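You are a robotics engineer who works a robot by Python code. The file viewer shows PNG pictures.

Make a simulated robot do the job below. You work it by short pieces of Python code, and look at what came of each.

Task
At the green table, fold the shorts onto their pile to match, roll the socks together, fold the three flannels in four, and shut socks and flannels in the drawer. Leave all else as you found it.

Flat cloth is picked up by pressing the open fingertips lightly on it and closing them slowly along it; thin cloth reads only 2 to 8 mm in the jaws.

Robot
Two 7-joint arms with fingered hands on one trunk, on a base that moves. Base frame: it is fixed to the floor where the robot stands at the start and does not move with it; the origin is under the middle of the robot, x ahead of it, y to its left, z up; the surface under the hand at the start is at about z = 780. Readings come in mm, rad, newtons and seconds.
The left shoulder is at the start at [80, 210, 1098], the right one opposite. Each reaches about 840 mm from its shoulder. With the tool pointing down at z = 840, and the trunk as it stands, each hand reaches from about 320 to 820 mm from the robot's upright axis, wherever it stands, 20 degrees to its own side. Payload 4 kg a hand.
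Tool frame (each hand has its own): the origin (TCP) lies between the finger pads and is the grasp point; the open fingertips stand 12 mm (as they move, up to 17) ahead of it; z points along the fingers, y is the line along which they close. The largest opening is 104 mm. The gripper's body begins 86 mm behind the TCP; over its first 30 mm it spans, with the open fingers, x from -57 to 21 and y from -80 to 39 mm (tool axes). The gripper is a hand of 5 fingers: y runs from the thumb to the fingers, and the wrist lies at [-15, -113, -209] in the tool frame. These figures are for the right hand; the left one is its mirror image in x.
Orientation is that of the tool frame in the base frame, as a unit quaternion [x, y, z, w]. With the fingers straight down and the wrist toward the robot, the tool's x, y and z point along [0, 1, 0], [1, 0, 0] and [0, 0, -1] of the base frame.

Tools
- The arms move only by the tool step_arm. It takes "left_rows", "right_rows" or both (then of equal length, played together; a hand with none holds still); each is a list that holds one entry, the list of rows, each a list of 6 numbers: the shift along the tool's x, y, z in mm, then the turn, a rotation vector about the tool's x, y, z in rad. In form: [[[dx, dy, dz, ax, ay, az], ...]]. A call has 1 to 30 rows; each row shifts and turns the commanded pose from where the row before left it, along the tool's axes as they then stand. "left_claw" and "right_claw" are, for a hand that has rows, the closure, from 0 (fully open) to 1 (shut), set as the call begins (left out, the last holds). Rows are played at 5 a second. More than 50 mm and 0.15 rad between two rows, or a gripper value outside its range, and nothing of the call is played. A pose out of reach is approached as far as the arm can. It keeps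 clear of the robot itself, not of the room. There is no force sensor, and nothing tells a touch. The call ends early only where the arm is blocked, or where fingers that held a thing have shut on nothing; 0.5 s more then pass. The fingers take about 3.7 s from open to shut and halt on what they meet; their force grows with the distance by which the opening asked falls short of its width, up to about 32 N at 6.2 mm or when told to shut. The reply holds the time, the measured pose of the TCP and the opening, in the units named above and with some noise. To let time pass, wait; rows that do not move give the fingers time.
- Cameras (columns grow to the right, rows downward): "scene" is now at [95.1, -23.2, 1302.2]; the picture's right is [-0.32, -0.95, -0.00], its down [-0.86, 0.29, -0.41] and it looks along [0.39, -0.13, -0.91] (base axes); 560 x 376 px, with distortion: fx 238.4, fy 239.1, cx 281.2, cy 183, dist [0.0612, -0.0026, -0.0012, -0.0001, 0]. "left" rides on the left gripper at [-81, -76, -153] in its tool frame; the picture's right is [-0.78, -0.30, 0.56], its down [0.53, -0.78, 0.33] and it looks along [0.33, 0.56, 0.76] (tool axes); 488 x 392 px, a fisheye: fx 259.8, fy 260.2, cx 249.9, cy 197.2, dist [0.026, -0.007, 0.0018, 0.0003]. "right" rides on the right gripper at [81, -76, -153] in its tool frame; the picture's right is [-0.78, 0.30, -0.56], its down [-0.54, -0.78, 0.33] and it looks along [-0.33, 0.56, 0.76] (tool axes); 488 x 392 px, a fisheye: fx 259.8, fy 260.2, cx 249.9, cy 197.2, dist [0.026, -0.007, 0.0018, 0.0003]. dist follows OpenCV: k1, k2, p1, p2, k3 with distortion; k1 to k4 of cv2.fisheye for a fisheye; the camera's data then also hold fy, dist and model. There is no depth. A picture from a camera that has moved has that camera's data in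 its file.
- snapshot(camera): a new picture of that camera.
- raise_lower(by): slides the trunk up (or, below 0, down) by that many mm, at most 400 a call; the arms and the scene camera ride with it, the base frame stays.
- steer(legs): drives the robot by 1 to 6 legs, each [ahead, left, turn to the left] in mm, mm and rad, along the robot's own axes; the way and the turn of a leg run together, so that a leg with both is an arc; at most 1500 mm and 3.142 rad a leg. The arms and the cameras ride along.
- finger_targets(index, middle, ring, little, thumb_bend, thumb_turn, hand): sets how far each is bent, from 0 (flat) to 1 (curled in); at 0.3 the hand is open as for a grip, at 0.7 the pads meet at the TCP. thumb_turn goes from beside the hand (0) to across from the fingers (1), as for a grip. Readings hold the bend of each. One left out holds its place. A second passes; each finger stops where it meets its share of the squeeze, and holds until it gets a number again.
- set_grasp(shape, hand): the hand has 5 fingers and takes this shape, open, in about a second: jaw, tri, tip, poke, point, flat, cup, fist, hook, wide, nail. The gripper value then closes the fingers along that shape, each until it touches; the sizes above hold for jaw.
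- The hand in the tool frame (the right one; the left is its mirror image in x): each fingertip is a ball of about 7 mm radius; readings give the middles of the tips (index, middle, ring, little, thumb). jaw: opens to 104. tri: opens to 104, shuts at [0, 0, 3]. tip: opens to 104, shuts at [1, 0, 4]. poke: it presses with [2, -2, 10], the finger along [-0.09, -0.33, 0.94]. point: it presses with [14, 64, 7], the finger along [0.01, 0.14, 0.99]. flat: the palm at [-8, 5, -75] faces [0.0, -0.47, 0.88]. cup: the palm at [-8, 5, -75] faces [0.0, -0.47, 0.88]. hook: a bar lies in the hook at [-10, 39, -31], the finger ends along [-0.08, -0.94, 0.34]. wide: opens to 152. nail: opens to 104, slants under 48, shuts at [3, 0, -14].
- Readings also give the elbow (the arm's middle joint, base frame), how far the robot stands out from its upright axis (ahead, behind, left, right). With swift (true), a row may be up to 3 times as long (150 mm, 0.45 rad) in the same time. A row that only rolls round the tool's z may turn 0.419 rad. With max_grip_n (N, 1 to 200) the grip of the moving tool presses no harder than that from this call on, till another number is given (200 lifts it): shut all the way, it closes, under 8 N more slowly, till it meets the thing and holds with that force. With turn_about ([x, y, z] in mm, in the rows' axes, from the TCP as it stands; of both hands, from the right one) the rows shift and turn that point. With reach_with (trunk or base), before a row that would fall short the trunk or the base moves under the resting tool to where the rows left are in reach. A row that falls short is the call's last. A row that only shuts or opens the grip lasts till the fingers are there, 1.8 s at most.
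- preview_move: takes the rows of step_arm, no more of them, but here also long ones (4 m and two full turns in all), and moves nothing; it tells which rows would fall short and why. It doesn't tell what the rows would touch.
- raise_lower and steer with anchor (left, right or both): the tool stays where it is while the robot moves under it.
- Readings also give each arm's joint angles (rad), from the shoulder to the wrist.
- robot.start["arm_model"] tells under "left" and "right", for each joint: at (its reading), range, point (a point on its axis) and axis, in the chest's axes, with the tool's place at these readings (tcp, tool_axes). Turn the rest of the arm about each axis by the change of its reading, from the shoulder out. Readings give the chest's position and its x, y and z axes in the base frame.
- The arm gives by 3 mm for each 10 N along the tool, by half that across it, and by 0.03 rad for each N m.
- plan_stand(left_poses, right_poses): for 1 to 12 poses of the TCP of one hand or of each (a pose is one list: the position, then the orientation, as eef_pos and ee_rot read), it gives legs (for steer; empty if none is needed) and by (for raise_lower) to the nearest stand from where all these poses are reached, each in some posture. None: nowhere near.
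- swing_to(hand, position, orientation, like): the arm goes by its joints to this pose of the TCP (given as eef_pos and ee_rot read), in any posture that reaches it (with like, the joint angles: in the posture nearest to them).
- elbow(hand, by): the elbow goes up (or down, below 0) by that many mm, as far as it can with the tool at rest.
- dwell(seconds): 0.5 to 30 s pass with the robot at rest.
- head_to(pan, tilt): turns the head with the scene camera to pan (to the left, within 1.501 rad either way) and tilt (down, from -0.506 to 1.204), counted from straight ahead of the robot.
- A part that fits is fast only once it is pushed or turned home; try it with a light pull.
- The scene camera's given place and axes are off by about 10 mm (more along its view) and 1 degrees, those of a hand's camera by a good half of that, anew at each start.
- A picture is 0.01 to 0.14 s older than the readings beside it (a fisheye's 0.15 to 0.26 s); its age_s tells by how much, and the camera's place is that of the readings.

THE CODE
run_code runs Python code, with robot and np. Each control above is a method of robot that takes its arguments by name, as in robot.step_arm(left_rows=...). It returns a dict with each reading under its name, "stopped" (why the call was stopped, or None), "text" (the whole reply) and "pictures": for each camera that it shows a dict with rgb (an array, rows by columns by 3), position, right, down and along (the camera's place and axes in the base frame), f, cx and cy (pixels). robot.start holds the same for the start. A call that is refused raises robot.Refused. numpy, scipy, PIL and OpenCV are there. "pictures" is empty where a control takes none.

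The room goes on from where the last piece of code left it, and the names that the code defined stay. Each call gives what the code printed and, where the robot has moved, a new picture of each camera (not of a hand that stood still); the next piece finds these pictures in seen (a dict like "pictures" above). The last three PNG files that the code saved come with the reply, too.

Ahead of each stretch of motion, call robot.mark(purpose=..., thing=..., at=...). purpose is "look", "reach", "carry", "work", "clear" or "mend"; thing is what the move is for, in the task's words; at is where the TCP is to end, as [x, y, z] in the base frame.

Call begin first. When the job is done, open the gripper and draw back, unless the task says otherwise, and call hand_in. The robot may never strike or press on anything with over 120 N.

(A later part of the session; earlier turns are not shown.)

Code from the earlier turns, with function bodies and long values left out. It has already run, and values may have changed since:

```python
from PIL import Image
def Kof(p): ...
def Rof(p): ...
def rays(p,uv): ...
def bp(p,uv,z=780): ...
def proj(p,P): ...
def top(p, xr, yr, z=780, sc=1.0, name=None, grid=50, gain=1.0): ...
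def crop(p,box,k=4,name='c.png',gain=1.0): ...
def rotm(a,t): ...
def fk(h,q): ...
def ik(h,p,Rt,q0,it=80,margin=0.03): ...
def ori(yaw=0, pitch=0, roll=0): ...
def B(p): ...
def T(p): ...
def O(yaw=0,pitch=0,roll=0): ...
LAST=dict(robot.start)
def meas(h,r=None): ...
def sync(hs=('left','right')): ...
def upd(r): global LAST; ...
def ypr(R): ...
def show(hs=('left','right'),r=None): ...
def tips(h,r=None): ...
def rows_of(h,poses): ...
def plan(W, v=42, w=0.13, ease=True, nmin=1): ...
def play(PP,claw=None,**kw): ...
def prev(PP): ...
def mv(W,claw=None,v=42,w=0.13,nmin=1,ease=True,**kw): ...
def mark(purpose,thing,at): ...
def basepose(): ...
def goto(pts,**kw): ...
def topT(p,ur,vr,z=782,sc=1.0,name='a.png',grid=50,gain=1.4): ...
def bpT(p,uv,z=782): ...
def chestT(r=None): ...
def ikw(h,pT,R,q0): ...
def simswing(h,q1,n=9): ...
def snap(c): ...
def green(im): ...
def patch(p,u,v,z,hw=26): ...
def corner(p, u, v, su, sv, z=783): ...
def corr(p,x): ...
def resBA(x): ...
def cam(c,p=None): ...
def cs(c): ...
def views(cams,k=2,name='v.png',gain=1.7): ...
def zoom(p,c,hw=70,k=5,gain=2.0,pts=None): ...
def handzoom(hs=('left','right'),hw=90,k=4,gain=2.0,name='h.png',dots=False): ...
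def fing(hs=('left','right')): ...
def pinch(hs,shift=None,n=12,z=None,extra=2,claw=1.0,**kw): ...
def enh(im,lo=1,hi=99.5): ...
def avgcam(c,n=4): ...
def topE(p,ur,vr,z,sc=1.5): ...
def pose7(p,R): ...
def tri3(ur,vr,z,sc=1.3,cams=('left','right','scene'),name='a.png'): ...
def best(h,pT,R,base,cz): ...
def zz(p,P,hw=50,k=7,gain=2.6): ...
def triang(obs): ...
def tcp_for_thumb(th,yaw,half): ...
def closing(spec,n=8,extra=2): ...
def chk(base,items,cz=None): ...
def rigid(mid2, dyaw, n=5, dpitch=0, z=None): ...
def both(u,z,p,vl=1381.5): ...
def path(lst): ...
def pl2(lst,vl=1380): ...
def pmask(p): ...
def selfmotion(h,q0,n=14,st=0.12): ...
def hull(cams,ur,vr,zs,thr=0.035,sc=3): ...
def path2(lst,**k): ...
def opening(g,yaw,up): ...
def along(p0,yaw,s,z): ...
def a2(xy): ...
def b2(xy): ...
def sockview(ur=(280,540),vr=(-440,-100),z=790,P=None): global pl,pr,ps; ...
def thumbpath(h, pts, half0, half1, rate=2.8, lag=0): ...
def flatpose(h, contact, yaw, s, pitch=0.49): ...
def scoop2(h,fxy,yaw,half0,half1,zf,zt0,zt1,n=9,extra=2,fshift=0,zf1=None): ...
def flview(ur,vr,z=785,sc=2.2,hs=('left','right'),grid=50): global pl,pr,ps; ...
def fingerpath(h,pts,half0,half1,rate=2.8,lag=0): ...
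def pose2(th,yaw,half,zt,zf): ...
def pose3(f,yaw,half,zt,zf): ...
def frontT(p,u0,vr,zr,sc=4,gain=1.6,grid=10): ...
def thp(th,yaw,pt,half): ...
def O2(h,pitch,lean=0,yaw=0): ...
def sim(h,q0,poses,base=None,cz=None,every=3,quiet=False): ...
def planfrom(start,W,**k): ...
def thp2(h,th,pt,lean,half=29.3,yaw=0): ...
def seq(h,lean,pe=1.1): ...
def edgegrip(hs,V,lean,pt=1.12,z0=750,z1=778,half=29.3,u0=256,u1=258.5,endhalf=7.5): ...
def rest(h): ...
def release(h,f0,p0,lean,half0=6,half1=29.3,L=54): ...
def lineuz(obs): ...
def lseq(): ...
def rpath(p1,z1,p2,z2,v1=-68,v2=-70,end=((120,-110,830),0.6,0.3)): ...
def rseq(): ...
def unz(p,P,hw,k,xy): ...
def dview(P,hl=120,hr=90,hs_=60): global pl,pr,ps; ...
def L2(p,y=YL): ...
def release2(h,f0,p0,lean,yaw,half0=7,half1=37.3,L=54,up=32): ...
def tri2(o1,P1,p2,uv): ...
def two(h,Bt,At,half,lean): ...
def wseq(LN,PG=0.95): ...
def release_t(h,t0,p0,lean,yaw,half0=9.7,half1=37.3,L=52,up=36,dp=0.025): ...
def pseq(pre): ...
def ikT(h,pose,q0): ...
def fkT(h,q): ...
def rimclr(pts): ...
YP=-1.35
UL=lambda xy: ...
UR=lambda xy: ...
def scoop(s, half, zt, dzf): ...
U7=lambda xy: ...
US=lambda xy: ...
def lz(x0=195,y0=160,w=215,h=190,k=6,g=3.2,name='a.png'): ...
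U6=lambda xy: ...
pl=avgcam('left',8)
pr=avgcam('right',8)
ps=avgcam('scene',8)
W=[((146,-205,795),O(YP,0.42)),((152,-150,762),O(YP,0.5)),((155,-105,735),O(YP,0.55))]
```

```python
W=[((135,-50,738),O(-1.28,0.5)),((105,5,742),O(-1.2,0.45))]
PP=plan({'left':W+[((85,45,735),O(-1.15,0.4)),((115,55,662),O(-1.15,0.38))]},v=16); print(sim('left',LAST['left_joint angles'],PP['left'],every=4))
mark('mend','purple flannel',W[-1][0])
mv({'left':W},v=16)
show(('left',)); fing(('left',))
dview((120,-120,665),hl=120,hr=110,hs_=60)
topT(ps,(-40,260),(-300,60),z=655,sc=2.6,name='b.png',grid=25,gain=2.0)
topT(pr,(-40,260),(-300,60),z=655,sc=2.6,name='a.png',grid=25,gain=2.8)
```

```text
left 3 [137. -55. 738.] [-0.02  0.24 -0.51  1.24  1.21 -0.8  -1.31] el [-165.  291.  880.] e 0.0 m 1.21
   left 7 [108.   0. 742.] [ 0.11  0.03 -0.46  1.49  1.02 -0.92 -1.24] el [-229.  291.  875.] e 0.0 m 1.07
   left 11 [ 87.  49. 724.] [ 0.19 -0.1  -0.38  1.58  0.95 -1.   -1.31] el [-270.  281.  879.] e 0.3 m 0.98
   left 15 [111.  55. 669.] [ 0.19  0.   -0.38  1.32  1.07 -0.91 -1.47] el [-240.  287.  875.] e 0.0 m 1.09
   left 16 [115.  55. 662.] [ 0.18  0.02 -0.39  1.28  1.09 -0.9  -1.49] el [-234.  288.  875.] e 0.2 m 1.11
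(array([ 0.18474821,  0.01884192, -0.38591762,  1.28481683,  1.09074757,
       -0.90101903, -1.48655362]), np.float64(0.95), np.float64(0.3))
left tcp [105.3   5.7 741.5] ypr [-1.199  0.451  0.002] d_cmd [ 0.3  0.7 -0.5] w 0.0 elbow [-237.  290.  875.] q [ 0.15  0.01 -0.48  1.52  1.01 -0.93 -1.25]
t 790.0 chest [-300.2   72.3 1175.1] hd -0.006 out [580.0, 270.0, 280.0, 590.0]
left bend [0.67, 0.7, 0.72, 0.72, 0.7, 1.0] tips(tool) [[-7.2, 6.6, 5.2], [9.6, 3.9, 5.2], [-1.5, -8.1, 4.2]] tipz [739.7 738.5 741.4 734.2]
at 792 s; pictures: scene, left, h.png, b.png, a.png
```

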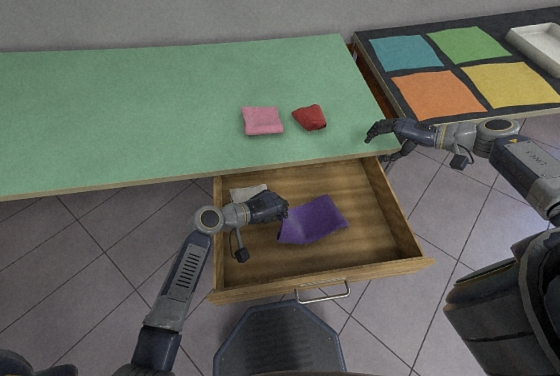

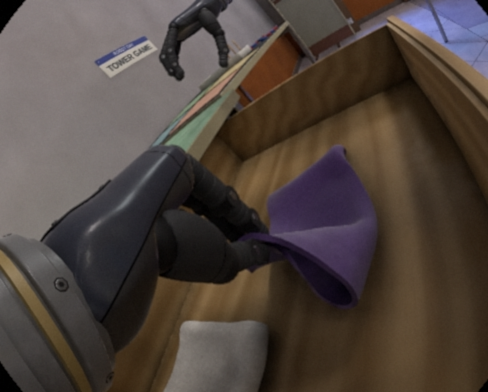

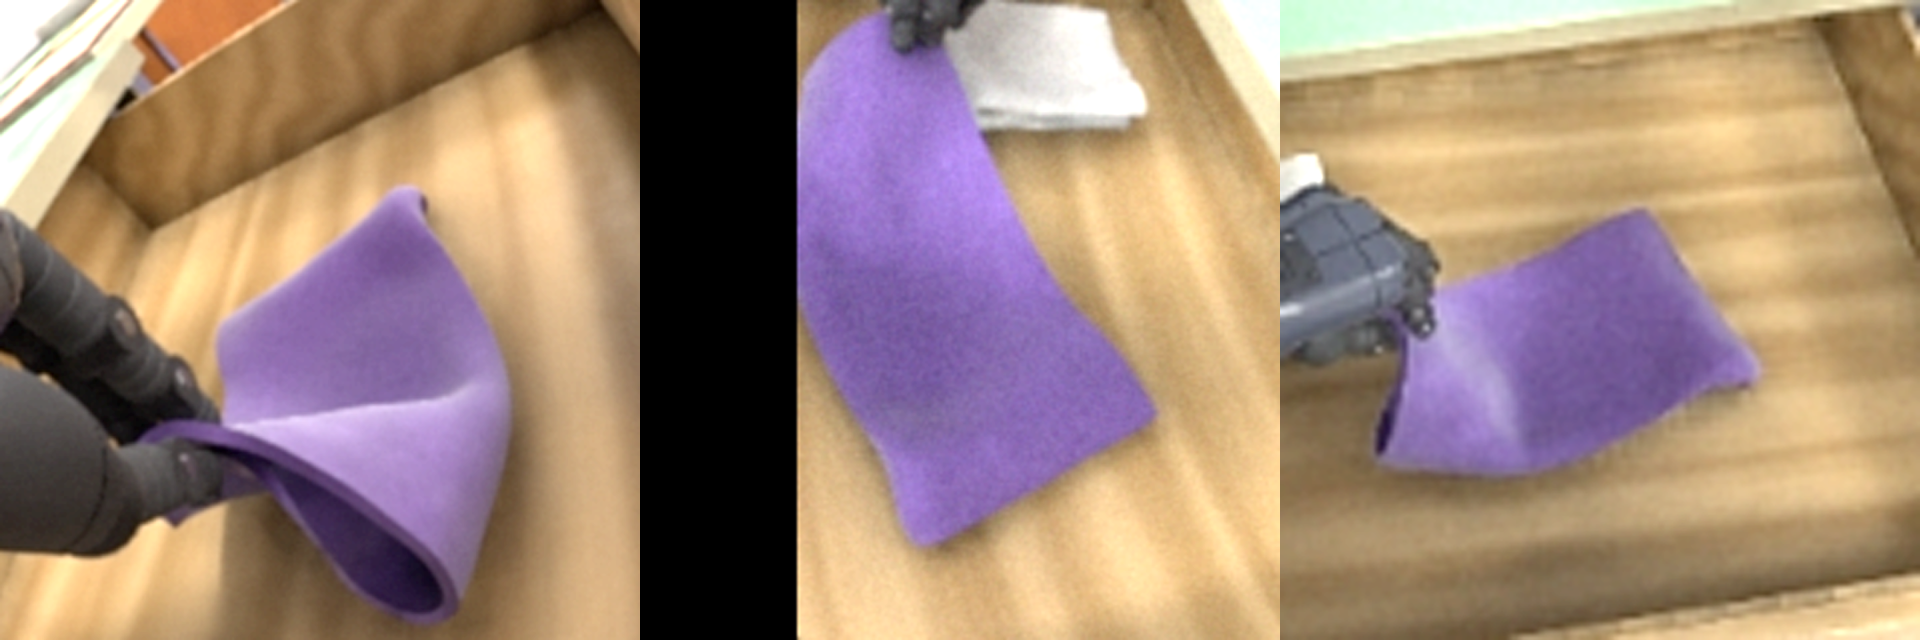

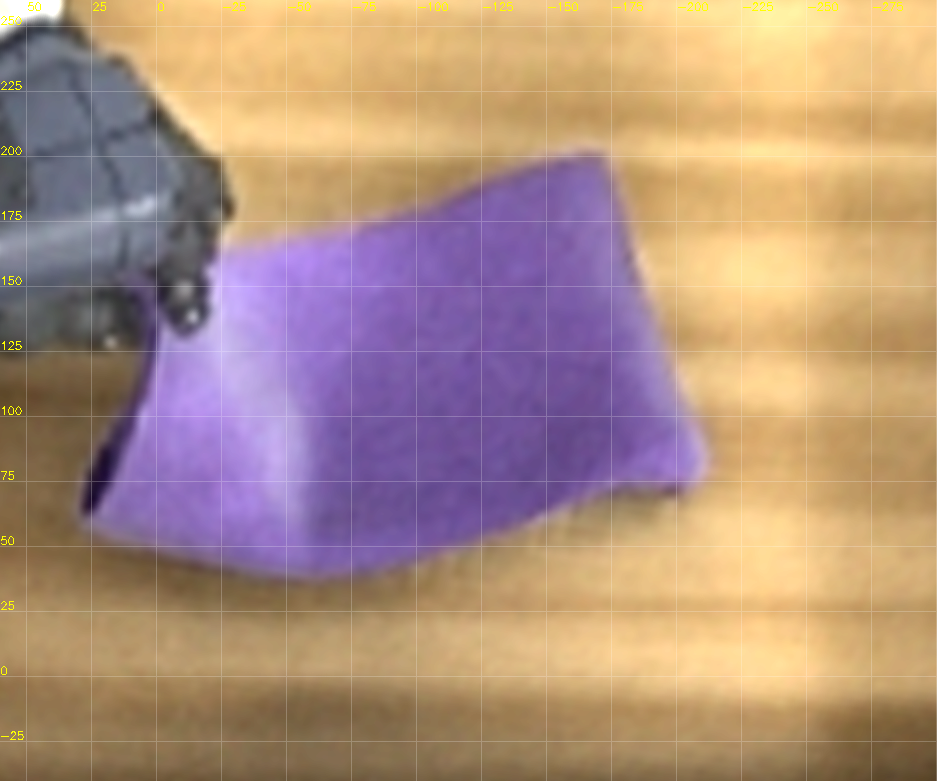

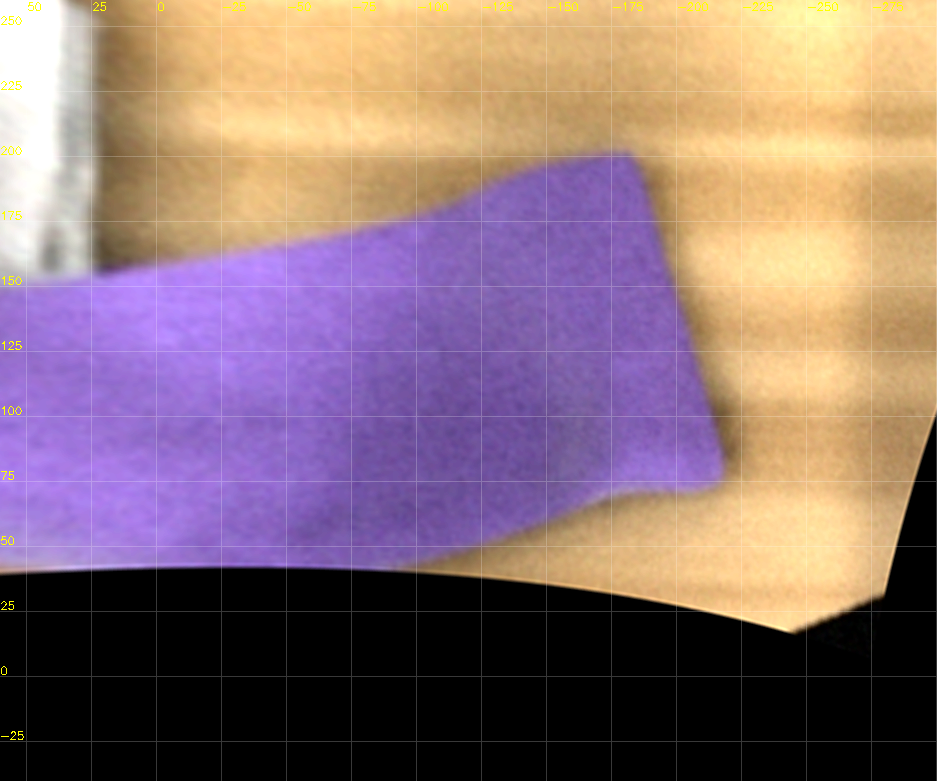

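```python
W=[((84,50,742),O(-1.15,0.4))]
mv({'left':W},v=14)
show(('left',)); fing(('left',))
dview((110,-100,665),hl=130,hr=110,hs_=60)
topT(ps,(-40,260),(-260,100),z=655,sc=2.6,name='b.png',grid=25,gain=2.0)
Image.fromarray(zz(pr,(140,-190,655),70,6,2.8)).save('a.png')
```

```text
left tcp [ 84.2  50.  741.7] ypr [-1.152e+00  3.960e-01 -1.000e-03] d_cmd [ 0.2 -0.  -0.3] w 0.0 elbow [-275.  280.  879.] q [ 0.22 -0.12 -0.39  1.65  0.93 -1.05 -1.27]
t 793.1 chest [-300.2   72.3 1175.1] hd -0.006 out [580.0, 270.0, 280.0, 590.0]
left bend [0.67, 0.7, 0.72, 0.72, 0.7, 1.0] tips(tool) [[-7.2, 6.6, 5.2], [9.6, 3.9, 5.2], [-1.5, -8.1, 4.2]] tipz [739.5 738.4 741.5 734.7]
at 793 s; pictures: scene, left, h.png, b.png, a.png
```

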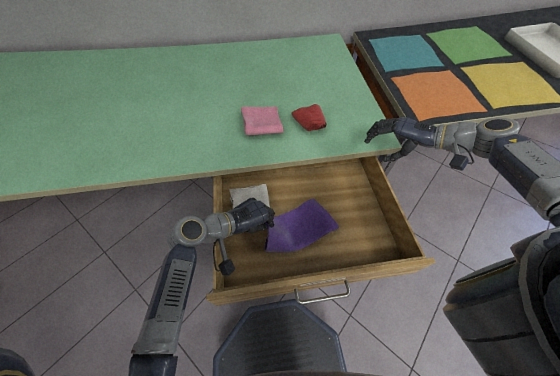

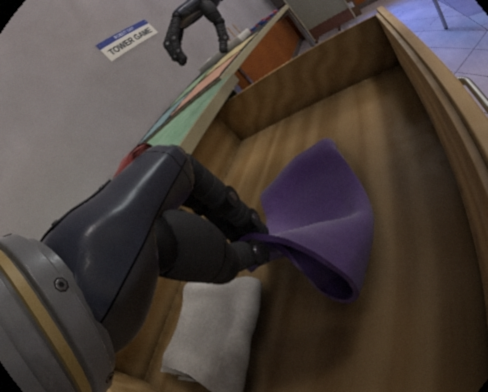

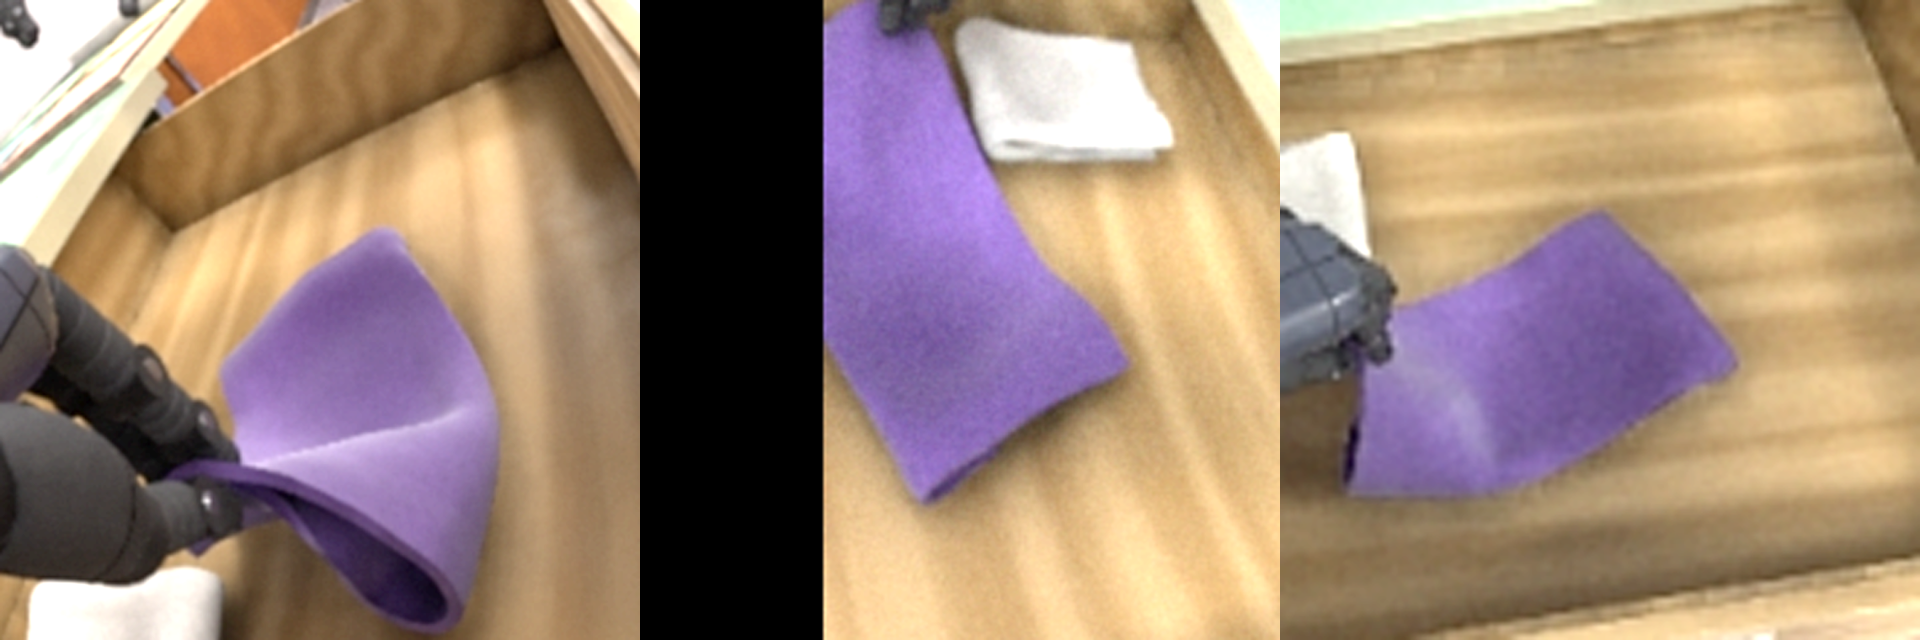

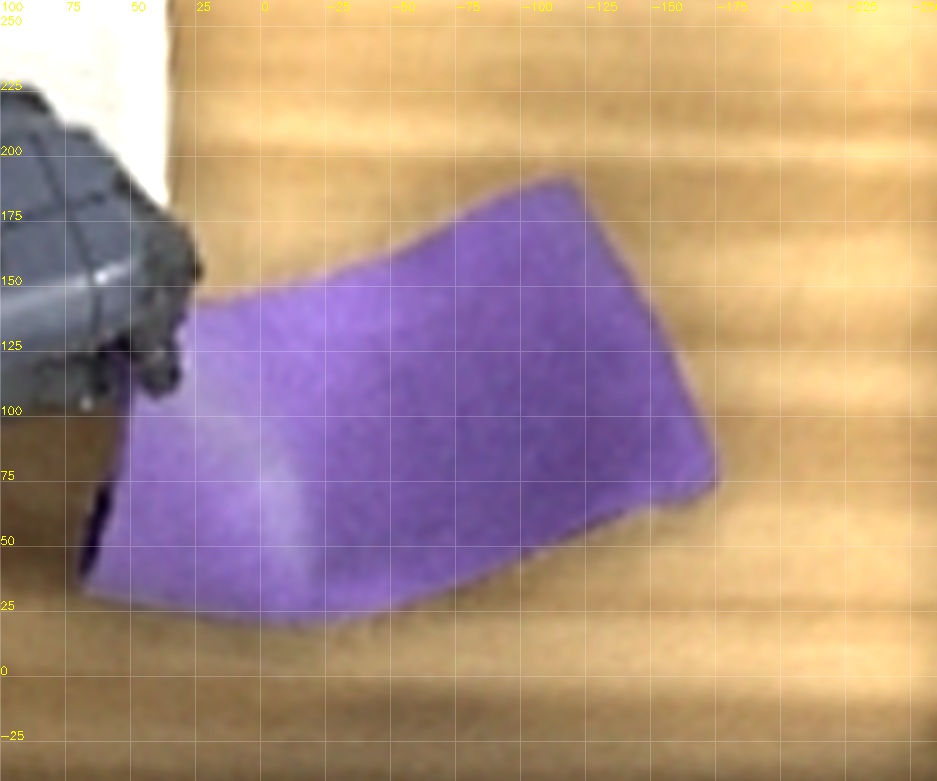

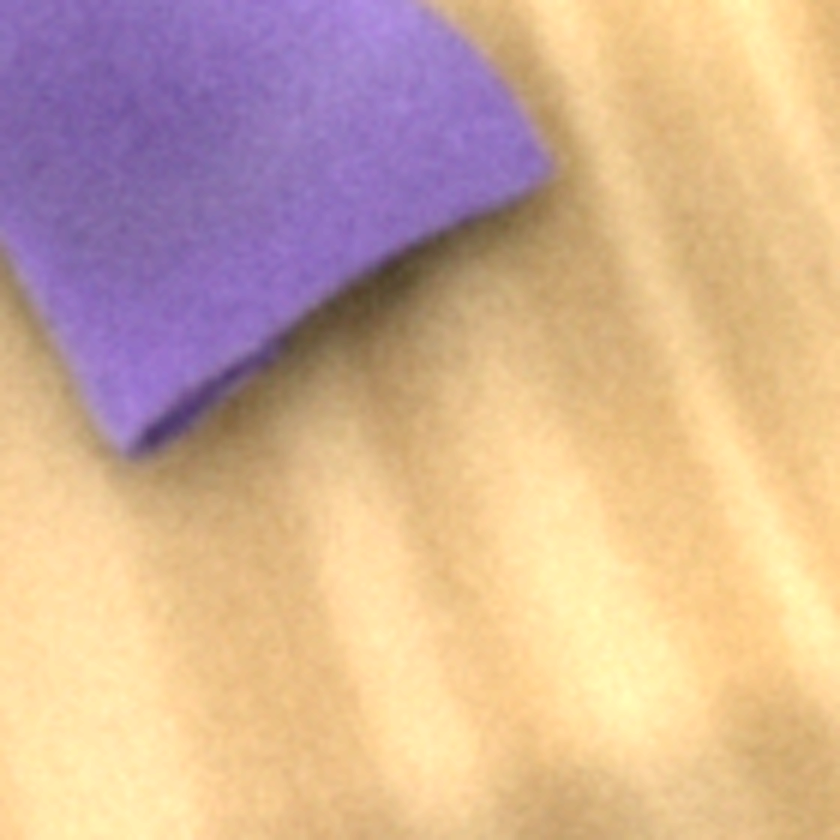

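```python
W=[((64,66,726),O(-1.0,0.36)),((84,80,703),O(-0.85,0.33)),((104,90,676),O(-0.7,0.3))]
PP=plan({'left':W},v=12); print(sim('left',LAST['left_joint angles'],PP['left'],every=4))
mark('mend','purple flannel',W[-1][0])
play(PP)
show(('left',)); fing(('left',))
dview((70,30,660),hl=130,hr=80,hs_=60)
topT(ps,(-60,240),(-220,150),z=655,sc=2.6,name='b.png',grid=25,gain=2.0)
lz(195,150,260,230,5)
```

```text
left 3 [ 66.  70. 720.] [ 0.24 -0.28 -0.38  1.72  0.81 -0.88 -1.21] el [-321.  267.  892.] e 0.0 m 0.85
   left 7 [ 95.  86. 688.] [ 0.28 -0.25 -0.44  1.61  0.7  -0.68 -1.05] el [-313.  266.  889.] e 0.0 m 0.9
   left 9 [104.  90. 676.] [ 0.3  -0.24 -0.47  1.57  0.65 -0.61 -0.97] el [-309.  266.  888.] e 0.2 m 0.91
(array([ 0.29910955, -0.24121511, -0.47464226,  1.56530552,  0.64550548,
       -0.60980651, -0.97338672]), np.float64(0.84), np.float64(0.2))
left tcp [104.3  90.2 675.9] ypr [-0.7    0.303  0.002] d_cmd [ 0.3  0.2 -0.1] w 0.0 elbow [-311.  267.  889.] q [ 0.29 -0.25 -0.46  1.57  0.66 -0.61 -0.98]
t 795.6 chest [-300.3   72.3 1175.1] hd -0.006 out [580.0, 270.0, 290.0, 590.0]
left bend [0.68, 0.7, 0.72, 0.72, 0.7, 1.0] tips(tool) [[-7.2, 6.6, 5.2], [8.6, 5.5, 4.7], [0.6, -7.8, 4.1]] tipz [672.9 673.1 675.8 669.7]
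at 796 s; pictures: scene, left, h.png, b.png, a.png
```

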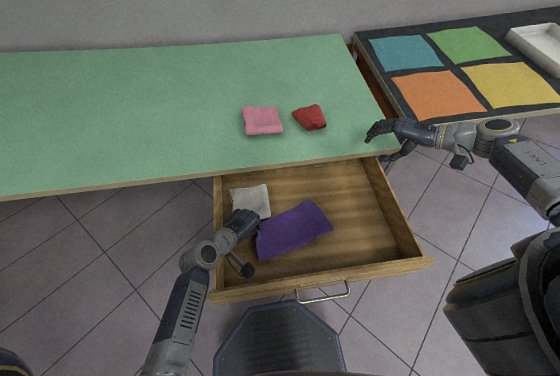

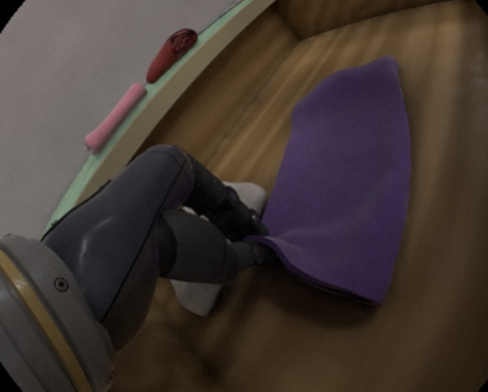

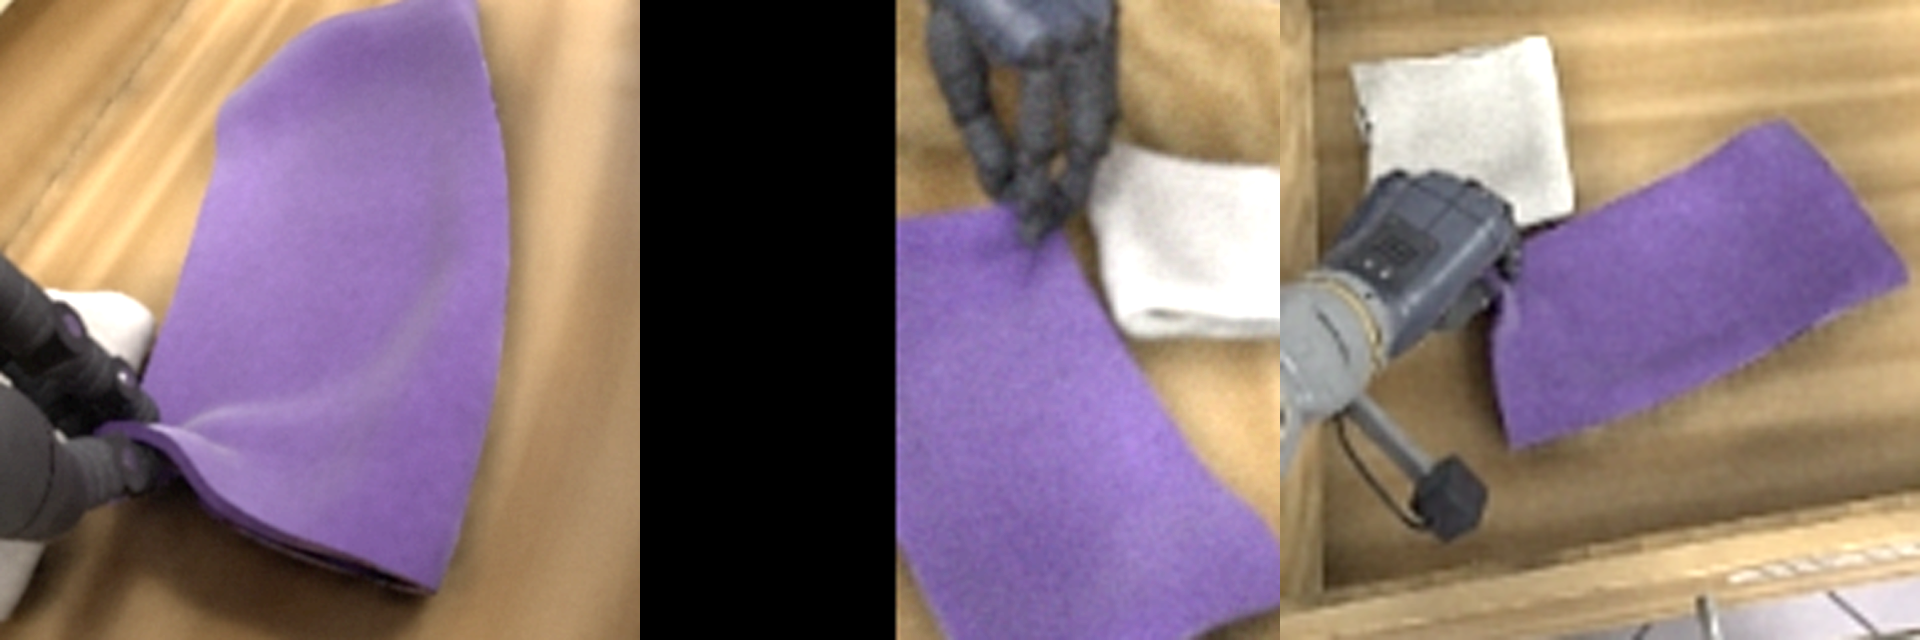

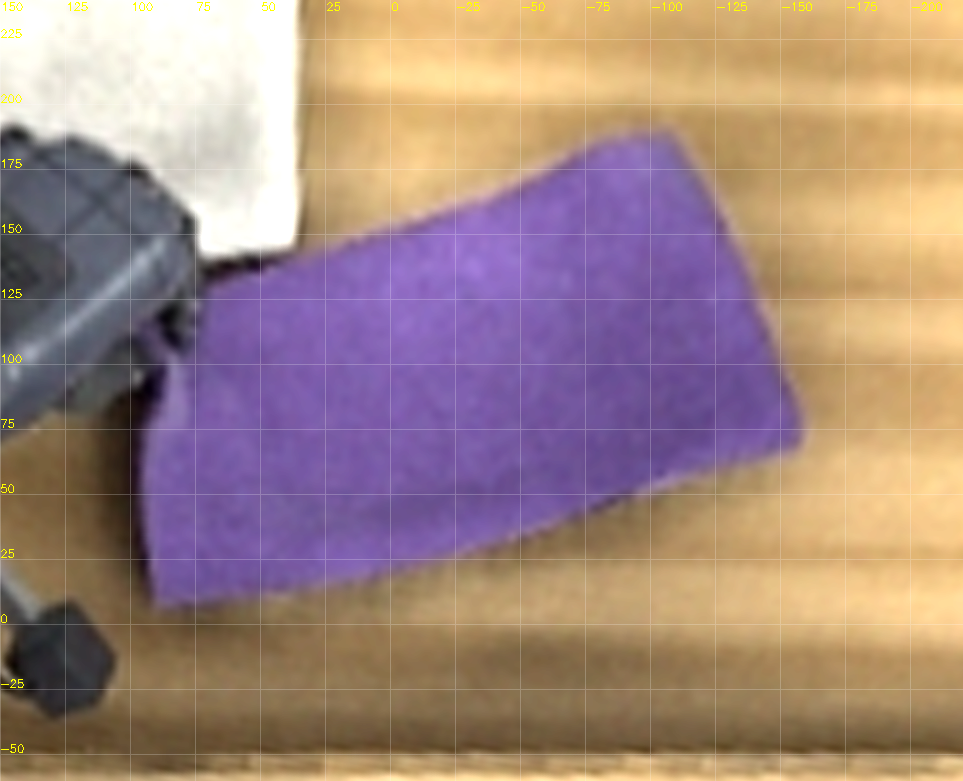

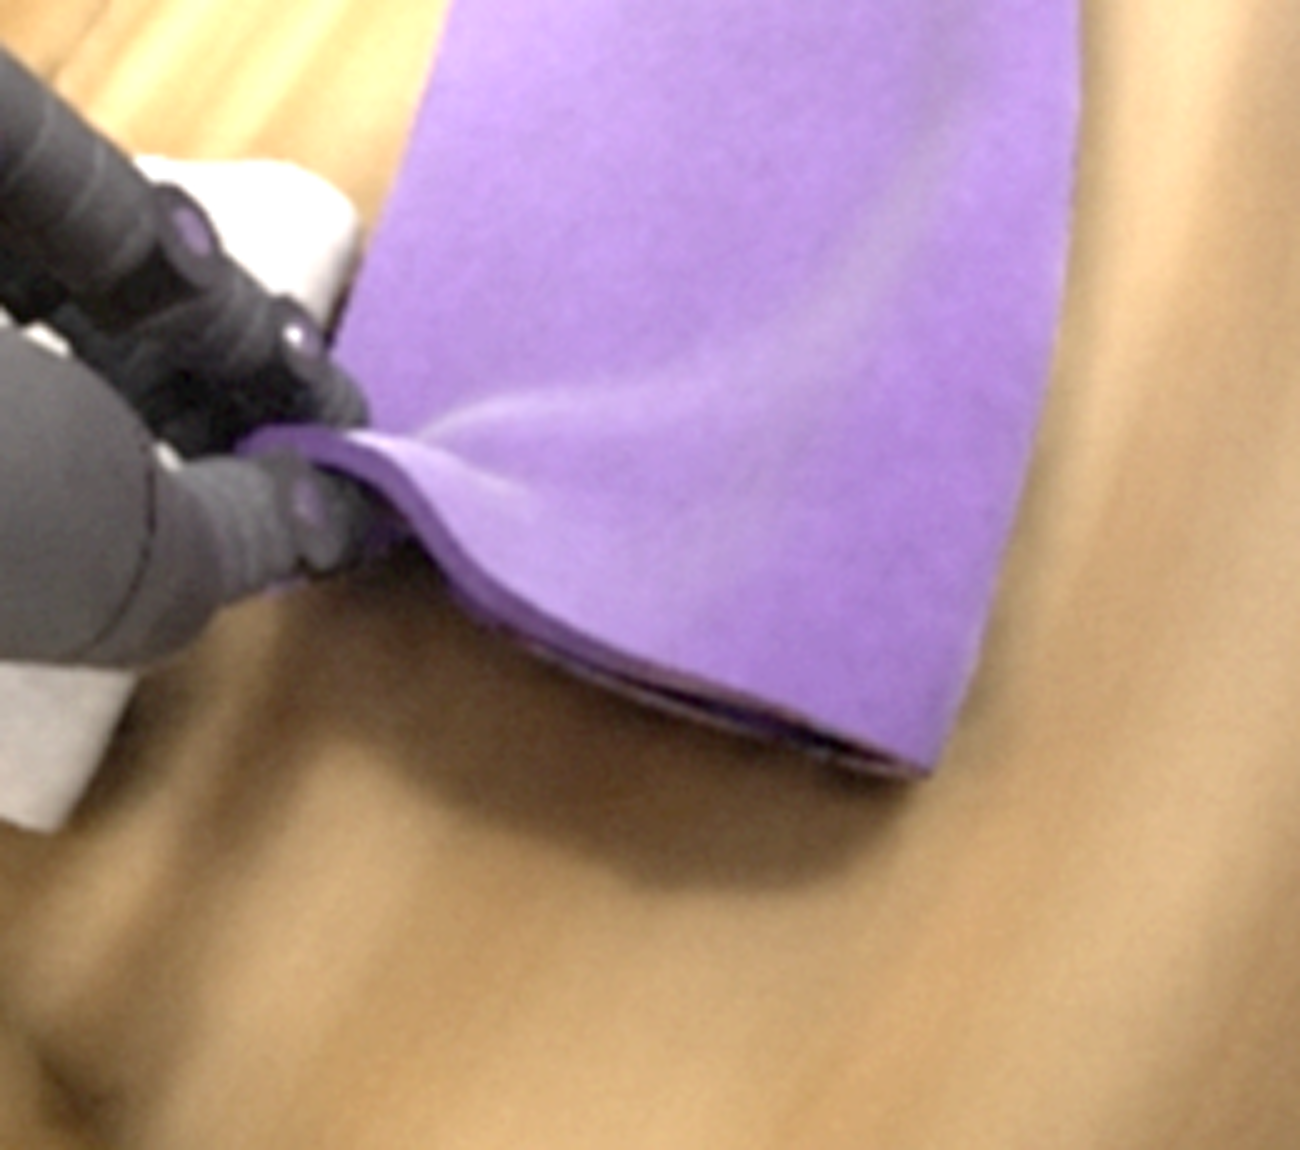

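```python
mv({'left':[((107,93,667),O(-0.7,0.36))]},v=8)
W=[((104,98,669),O(-0.7,0.4)),((98,106,674),O(-0.7,0.4)),((88,106,700),O(-0.75,0.36)),((72,85,722),O(-0.9,0.3))]
mark('mend','purple flannel',W[-1][0])
mv({'left':W[:2]},claw={'left':1-40/104},nmin=7)
mv({'left':W[2:]},v=16)
show(('left',)); fing(('left',))
dview((70,50,660),hl=130,hr=80,hs_=60)
topT(pl,(-40,180),(-40,150),z=650,sc=4,name='b.png',grid=25,gain=2.8)
topT(pr,(30,220),(-200,150),z=652,sc=3,name='a.png',grid=25,gain=2.8)
```

```text
left tcp [ 72.5  85.6 721.5] ypr [-0.901  0.298  0.007] d_cmd [ 0.5  0.6 -0.5] w 41.6 elbow [-321.  270.  892.] q [ 0.21 -0.28 -0.35  1.76  0.7  -0.88 -1.08]
t 799.9 chest [-300.4   72.3 1175.1] hd -0.006 out [580.0, 270.0, 280.0, 590.0]
left bend [0.55, 0.54, 0.55, 0.55, 0.54, 1.0] tips(tool) [[-6.4, 26.7, 4.0], [10.9, 27.7, 3.9], [-0.4, -28.1, 3.2]] tipz [725.5 726.  729.9 710.2]
at 800 s; pictures: scene, left, h.png, b.png, a.png
```

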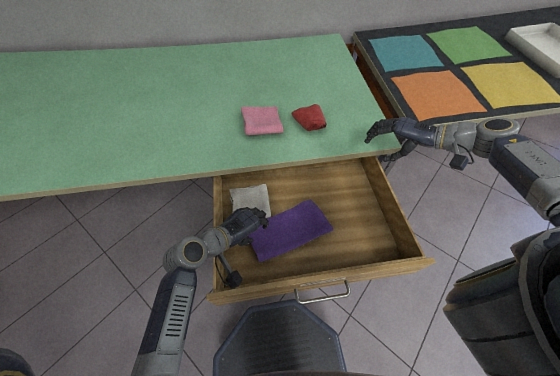

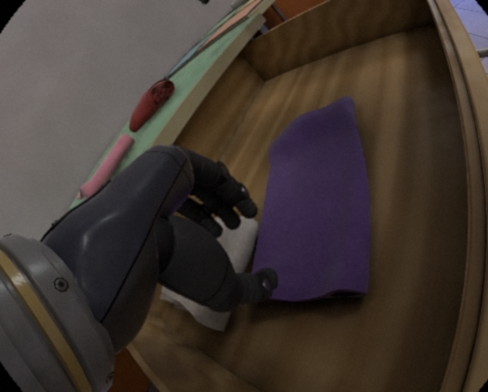

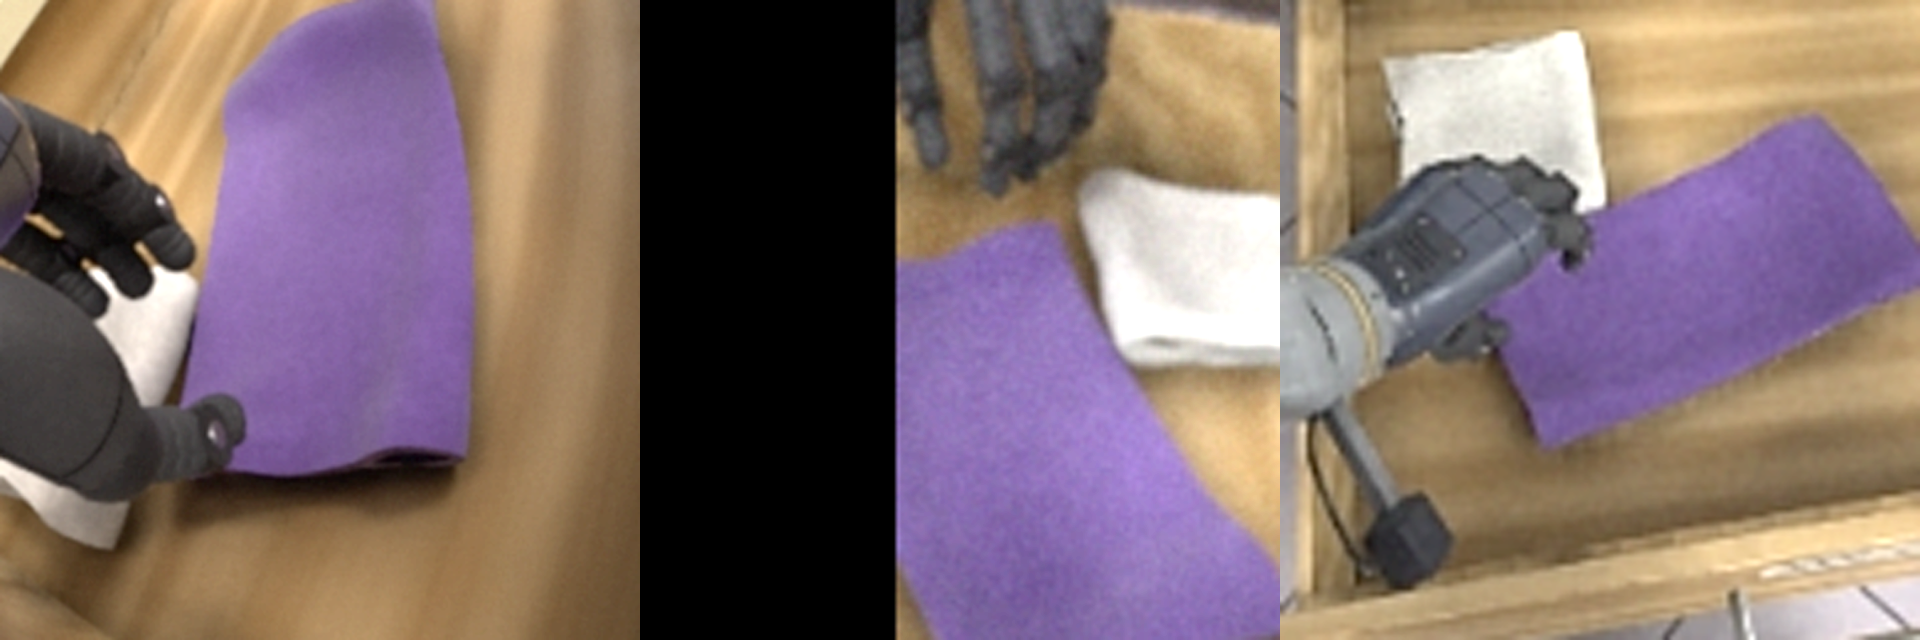

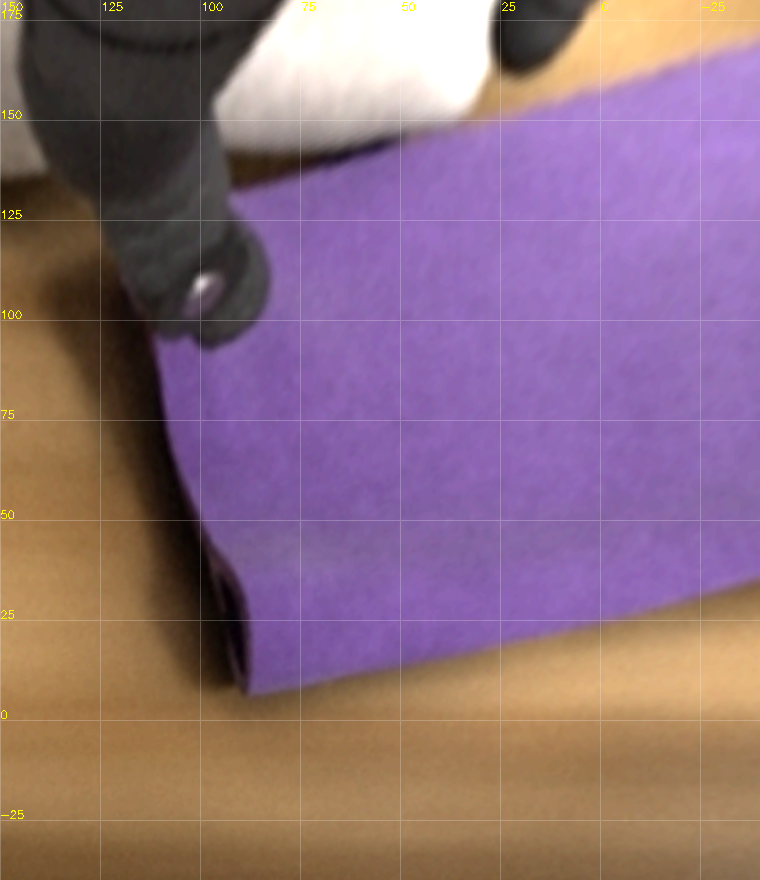

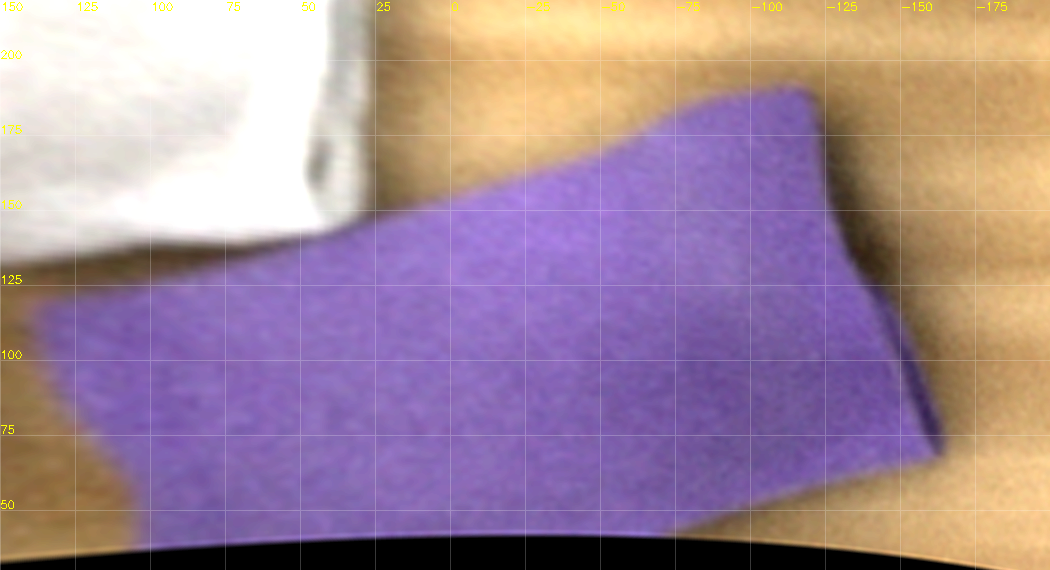

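```python
YS=-1.25; H2=28.1
W=[thp2('left',(92,-22,695),0.42,0,H2,YS),thp2('left',(95,-32,668),0.45,0,H2,YS)]
mark('mend','purple flannel',thp2('left',(83,-127,657),0.45,0,H2,YS)[0])
mv({'left':W},v=30)
mv({'left':[thp2('left',(95,-32,657),0.45,0,H2,YS)]},v=7)
show(('left',)); fing(('left',))
mv({'left':[thp2('left',(87,-62,657),0.45,0,H2,YS),thp2('left',(83,-127,657),0.45,0,H2,YS)]},v=18)
show(('left',)); fing(('left',))
W=[thp2('left',(82,-122,682),0.45,0,H2,YS),thp2('left',(66,-40,700),0.45,0,H2,YS),thp2('left',(56,28,686),0.45,0,H2,YS)]
mv({'left':W},v=30)
show(('left',)); fing(('left',))
dview((70,-40,655),hl=130,hr=120,hs_=60)
topT(ps,(-60,240),(-300,80),z=652,sc=2.6,name='b.png',grid=25,gain=2.0)
lz(195,150,230,200,6)
```

```text
left tcp [103.1 -54.4 671.2] ypr [-1.246e+00  4.430e-01 -1.000e-03] d_cmd [ 0.5  0.5 -0.4] w 41.6 elbow [-191.  294.  876.] q [-0.01  0.15 -0.59  1.16  1.23 -0.65 -1.4 ]
t 802.9 chest [-300.    72.1 1175.1] hd -0.006 out [580.0, 270.0, 290.0, 590.0]
left bend [0.55, 0.54, 0.55, 0.55, 0.54, 1.0] tips(tool) [[-6.4, 26.7, 4.0], [10.9, 27.7, 3.9], [-0.4, -28.1, 3.2]] tipz [679.  679.5 683.  656.3]
left tcp [  91.3 -149.1  670.5] ypr [-1.246  0.442 -0.003] d_cmd [ 0.7  0.8 -1.1] w 41.6 elbow [-132.  272.  888.] q [-0.28  0.35 -0.73  0.98  1.27 -0.35 -1.16]
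t 804.7 chest [-299.8   71.8 1175.1] hd -0.006 out [580.0, 270.0, 290.0, 590.0]
left bend [0.55, 0.54, 0.55, 0.55, 0.54, 1.0] tips(tool) [[-6.4, 26.7, 4.0], [10.9, 27.7, 3.9], [-0.4, -28.1, 3.2]] tipz [678.3 678.8 682.2 655.6]
left tcp [ 63.7   6.  699.8] ypr [-1.253  0.447  0.002] d_cmd [ 0.1  0.9 -0.8] w 41.6 elbow [-269.  284.  878.] q [ 0.18 -0.1  -0.47  1.46  1.08 -0.92 -1.46]
t 806.6 chest [-300.2   72.3 1175.1] hd -0.006 out [580.0, 270.0, 280.0, 590.0]
left bend [0.55, 0.54, 0.55, 0.55, 0.54, 1.0] tips(tool) [[-6.4, 26.7, 4.0], [10.9, 27.7, 3.9], [-0.4, -28.1, 3.2]] tipz [707.7 708.3 711.8 684.8]
at 807 s; pictures: scene, left, h.png, b.png, a.png
```

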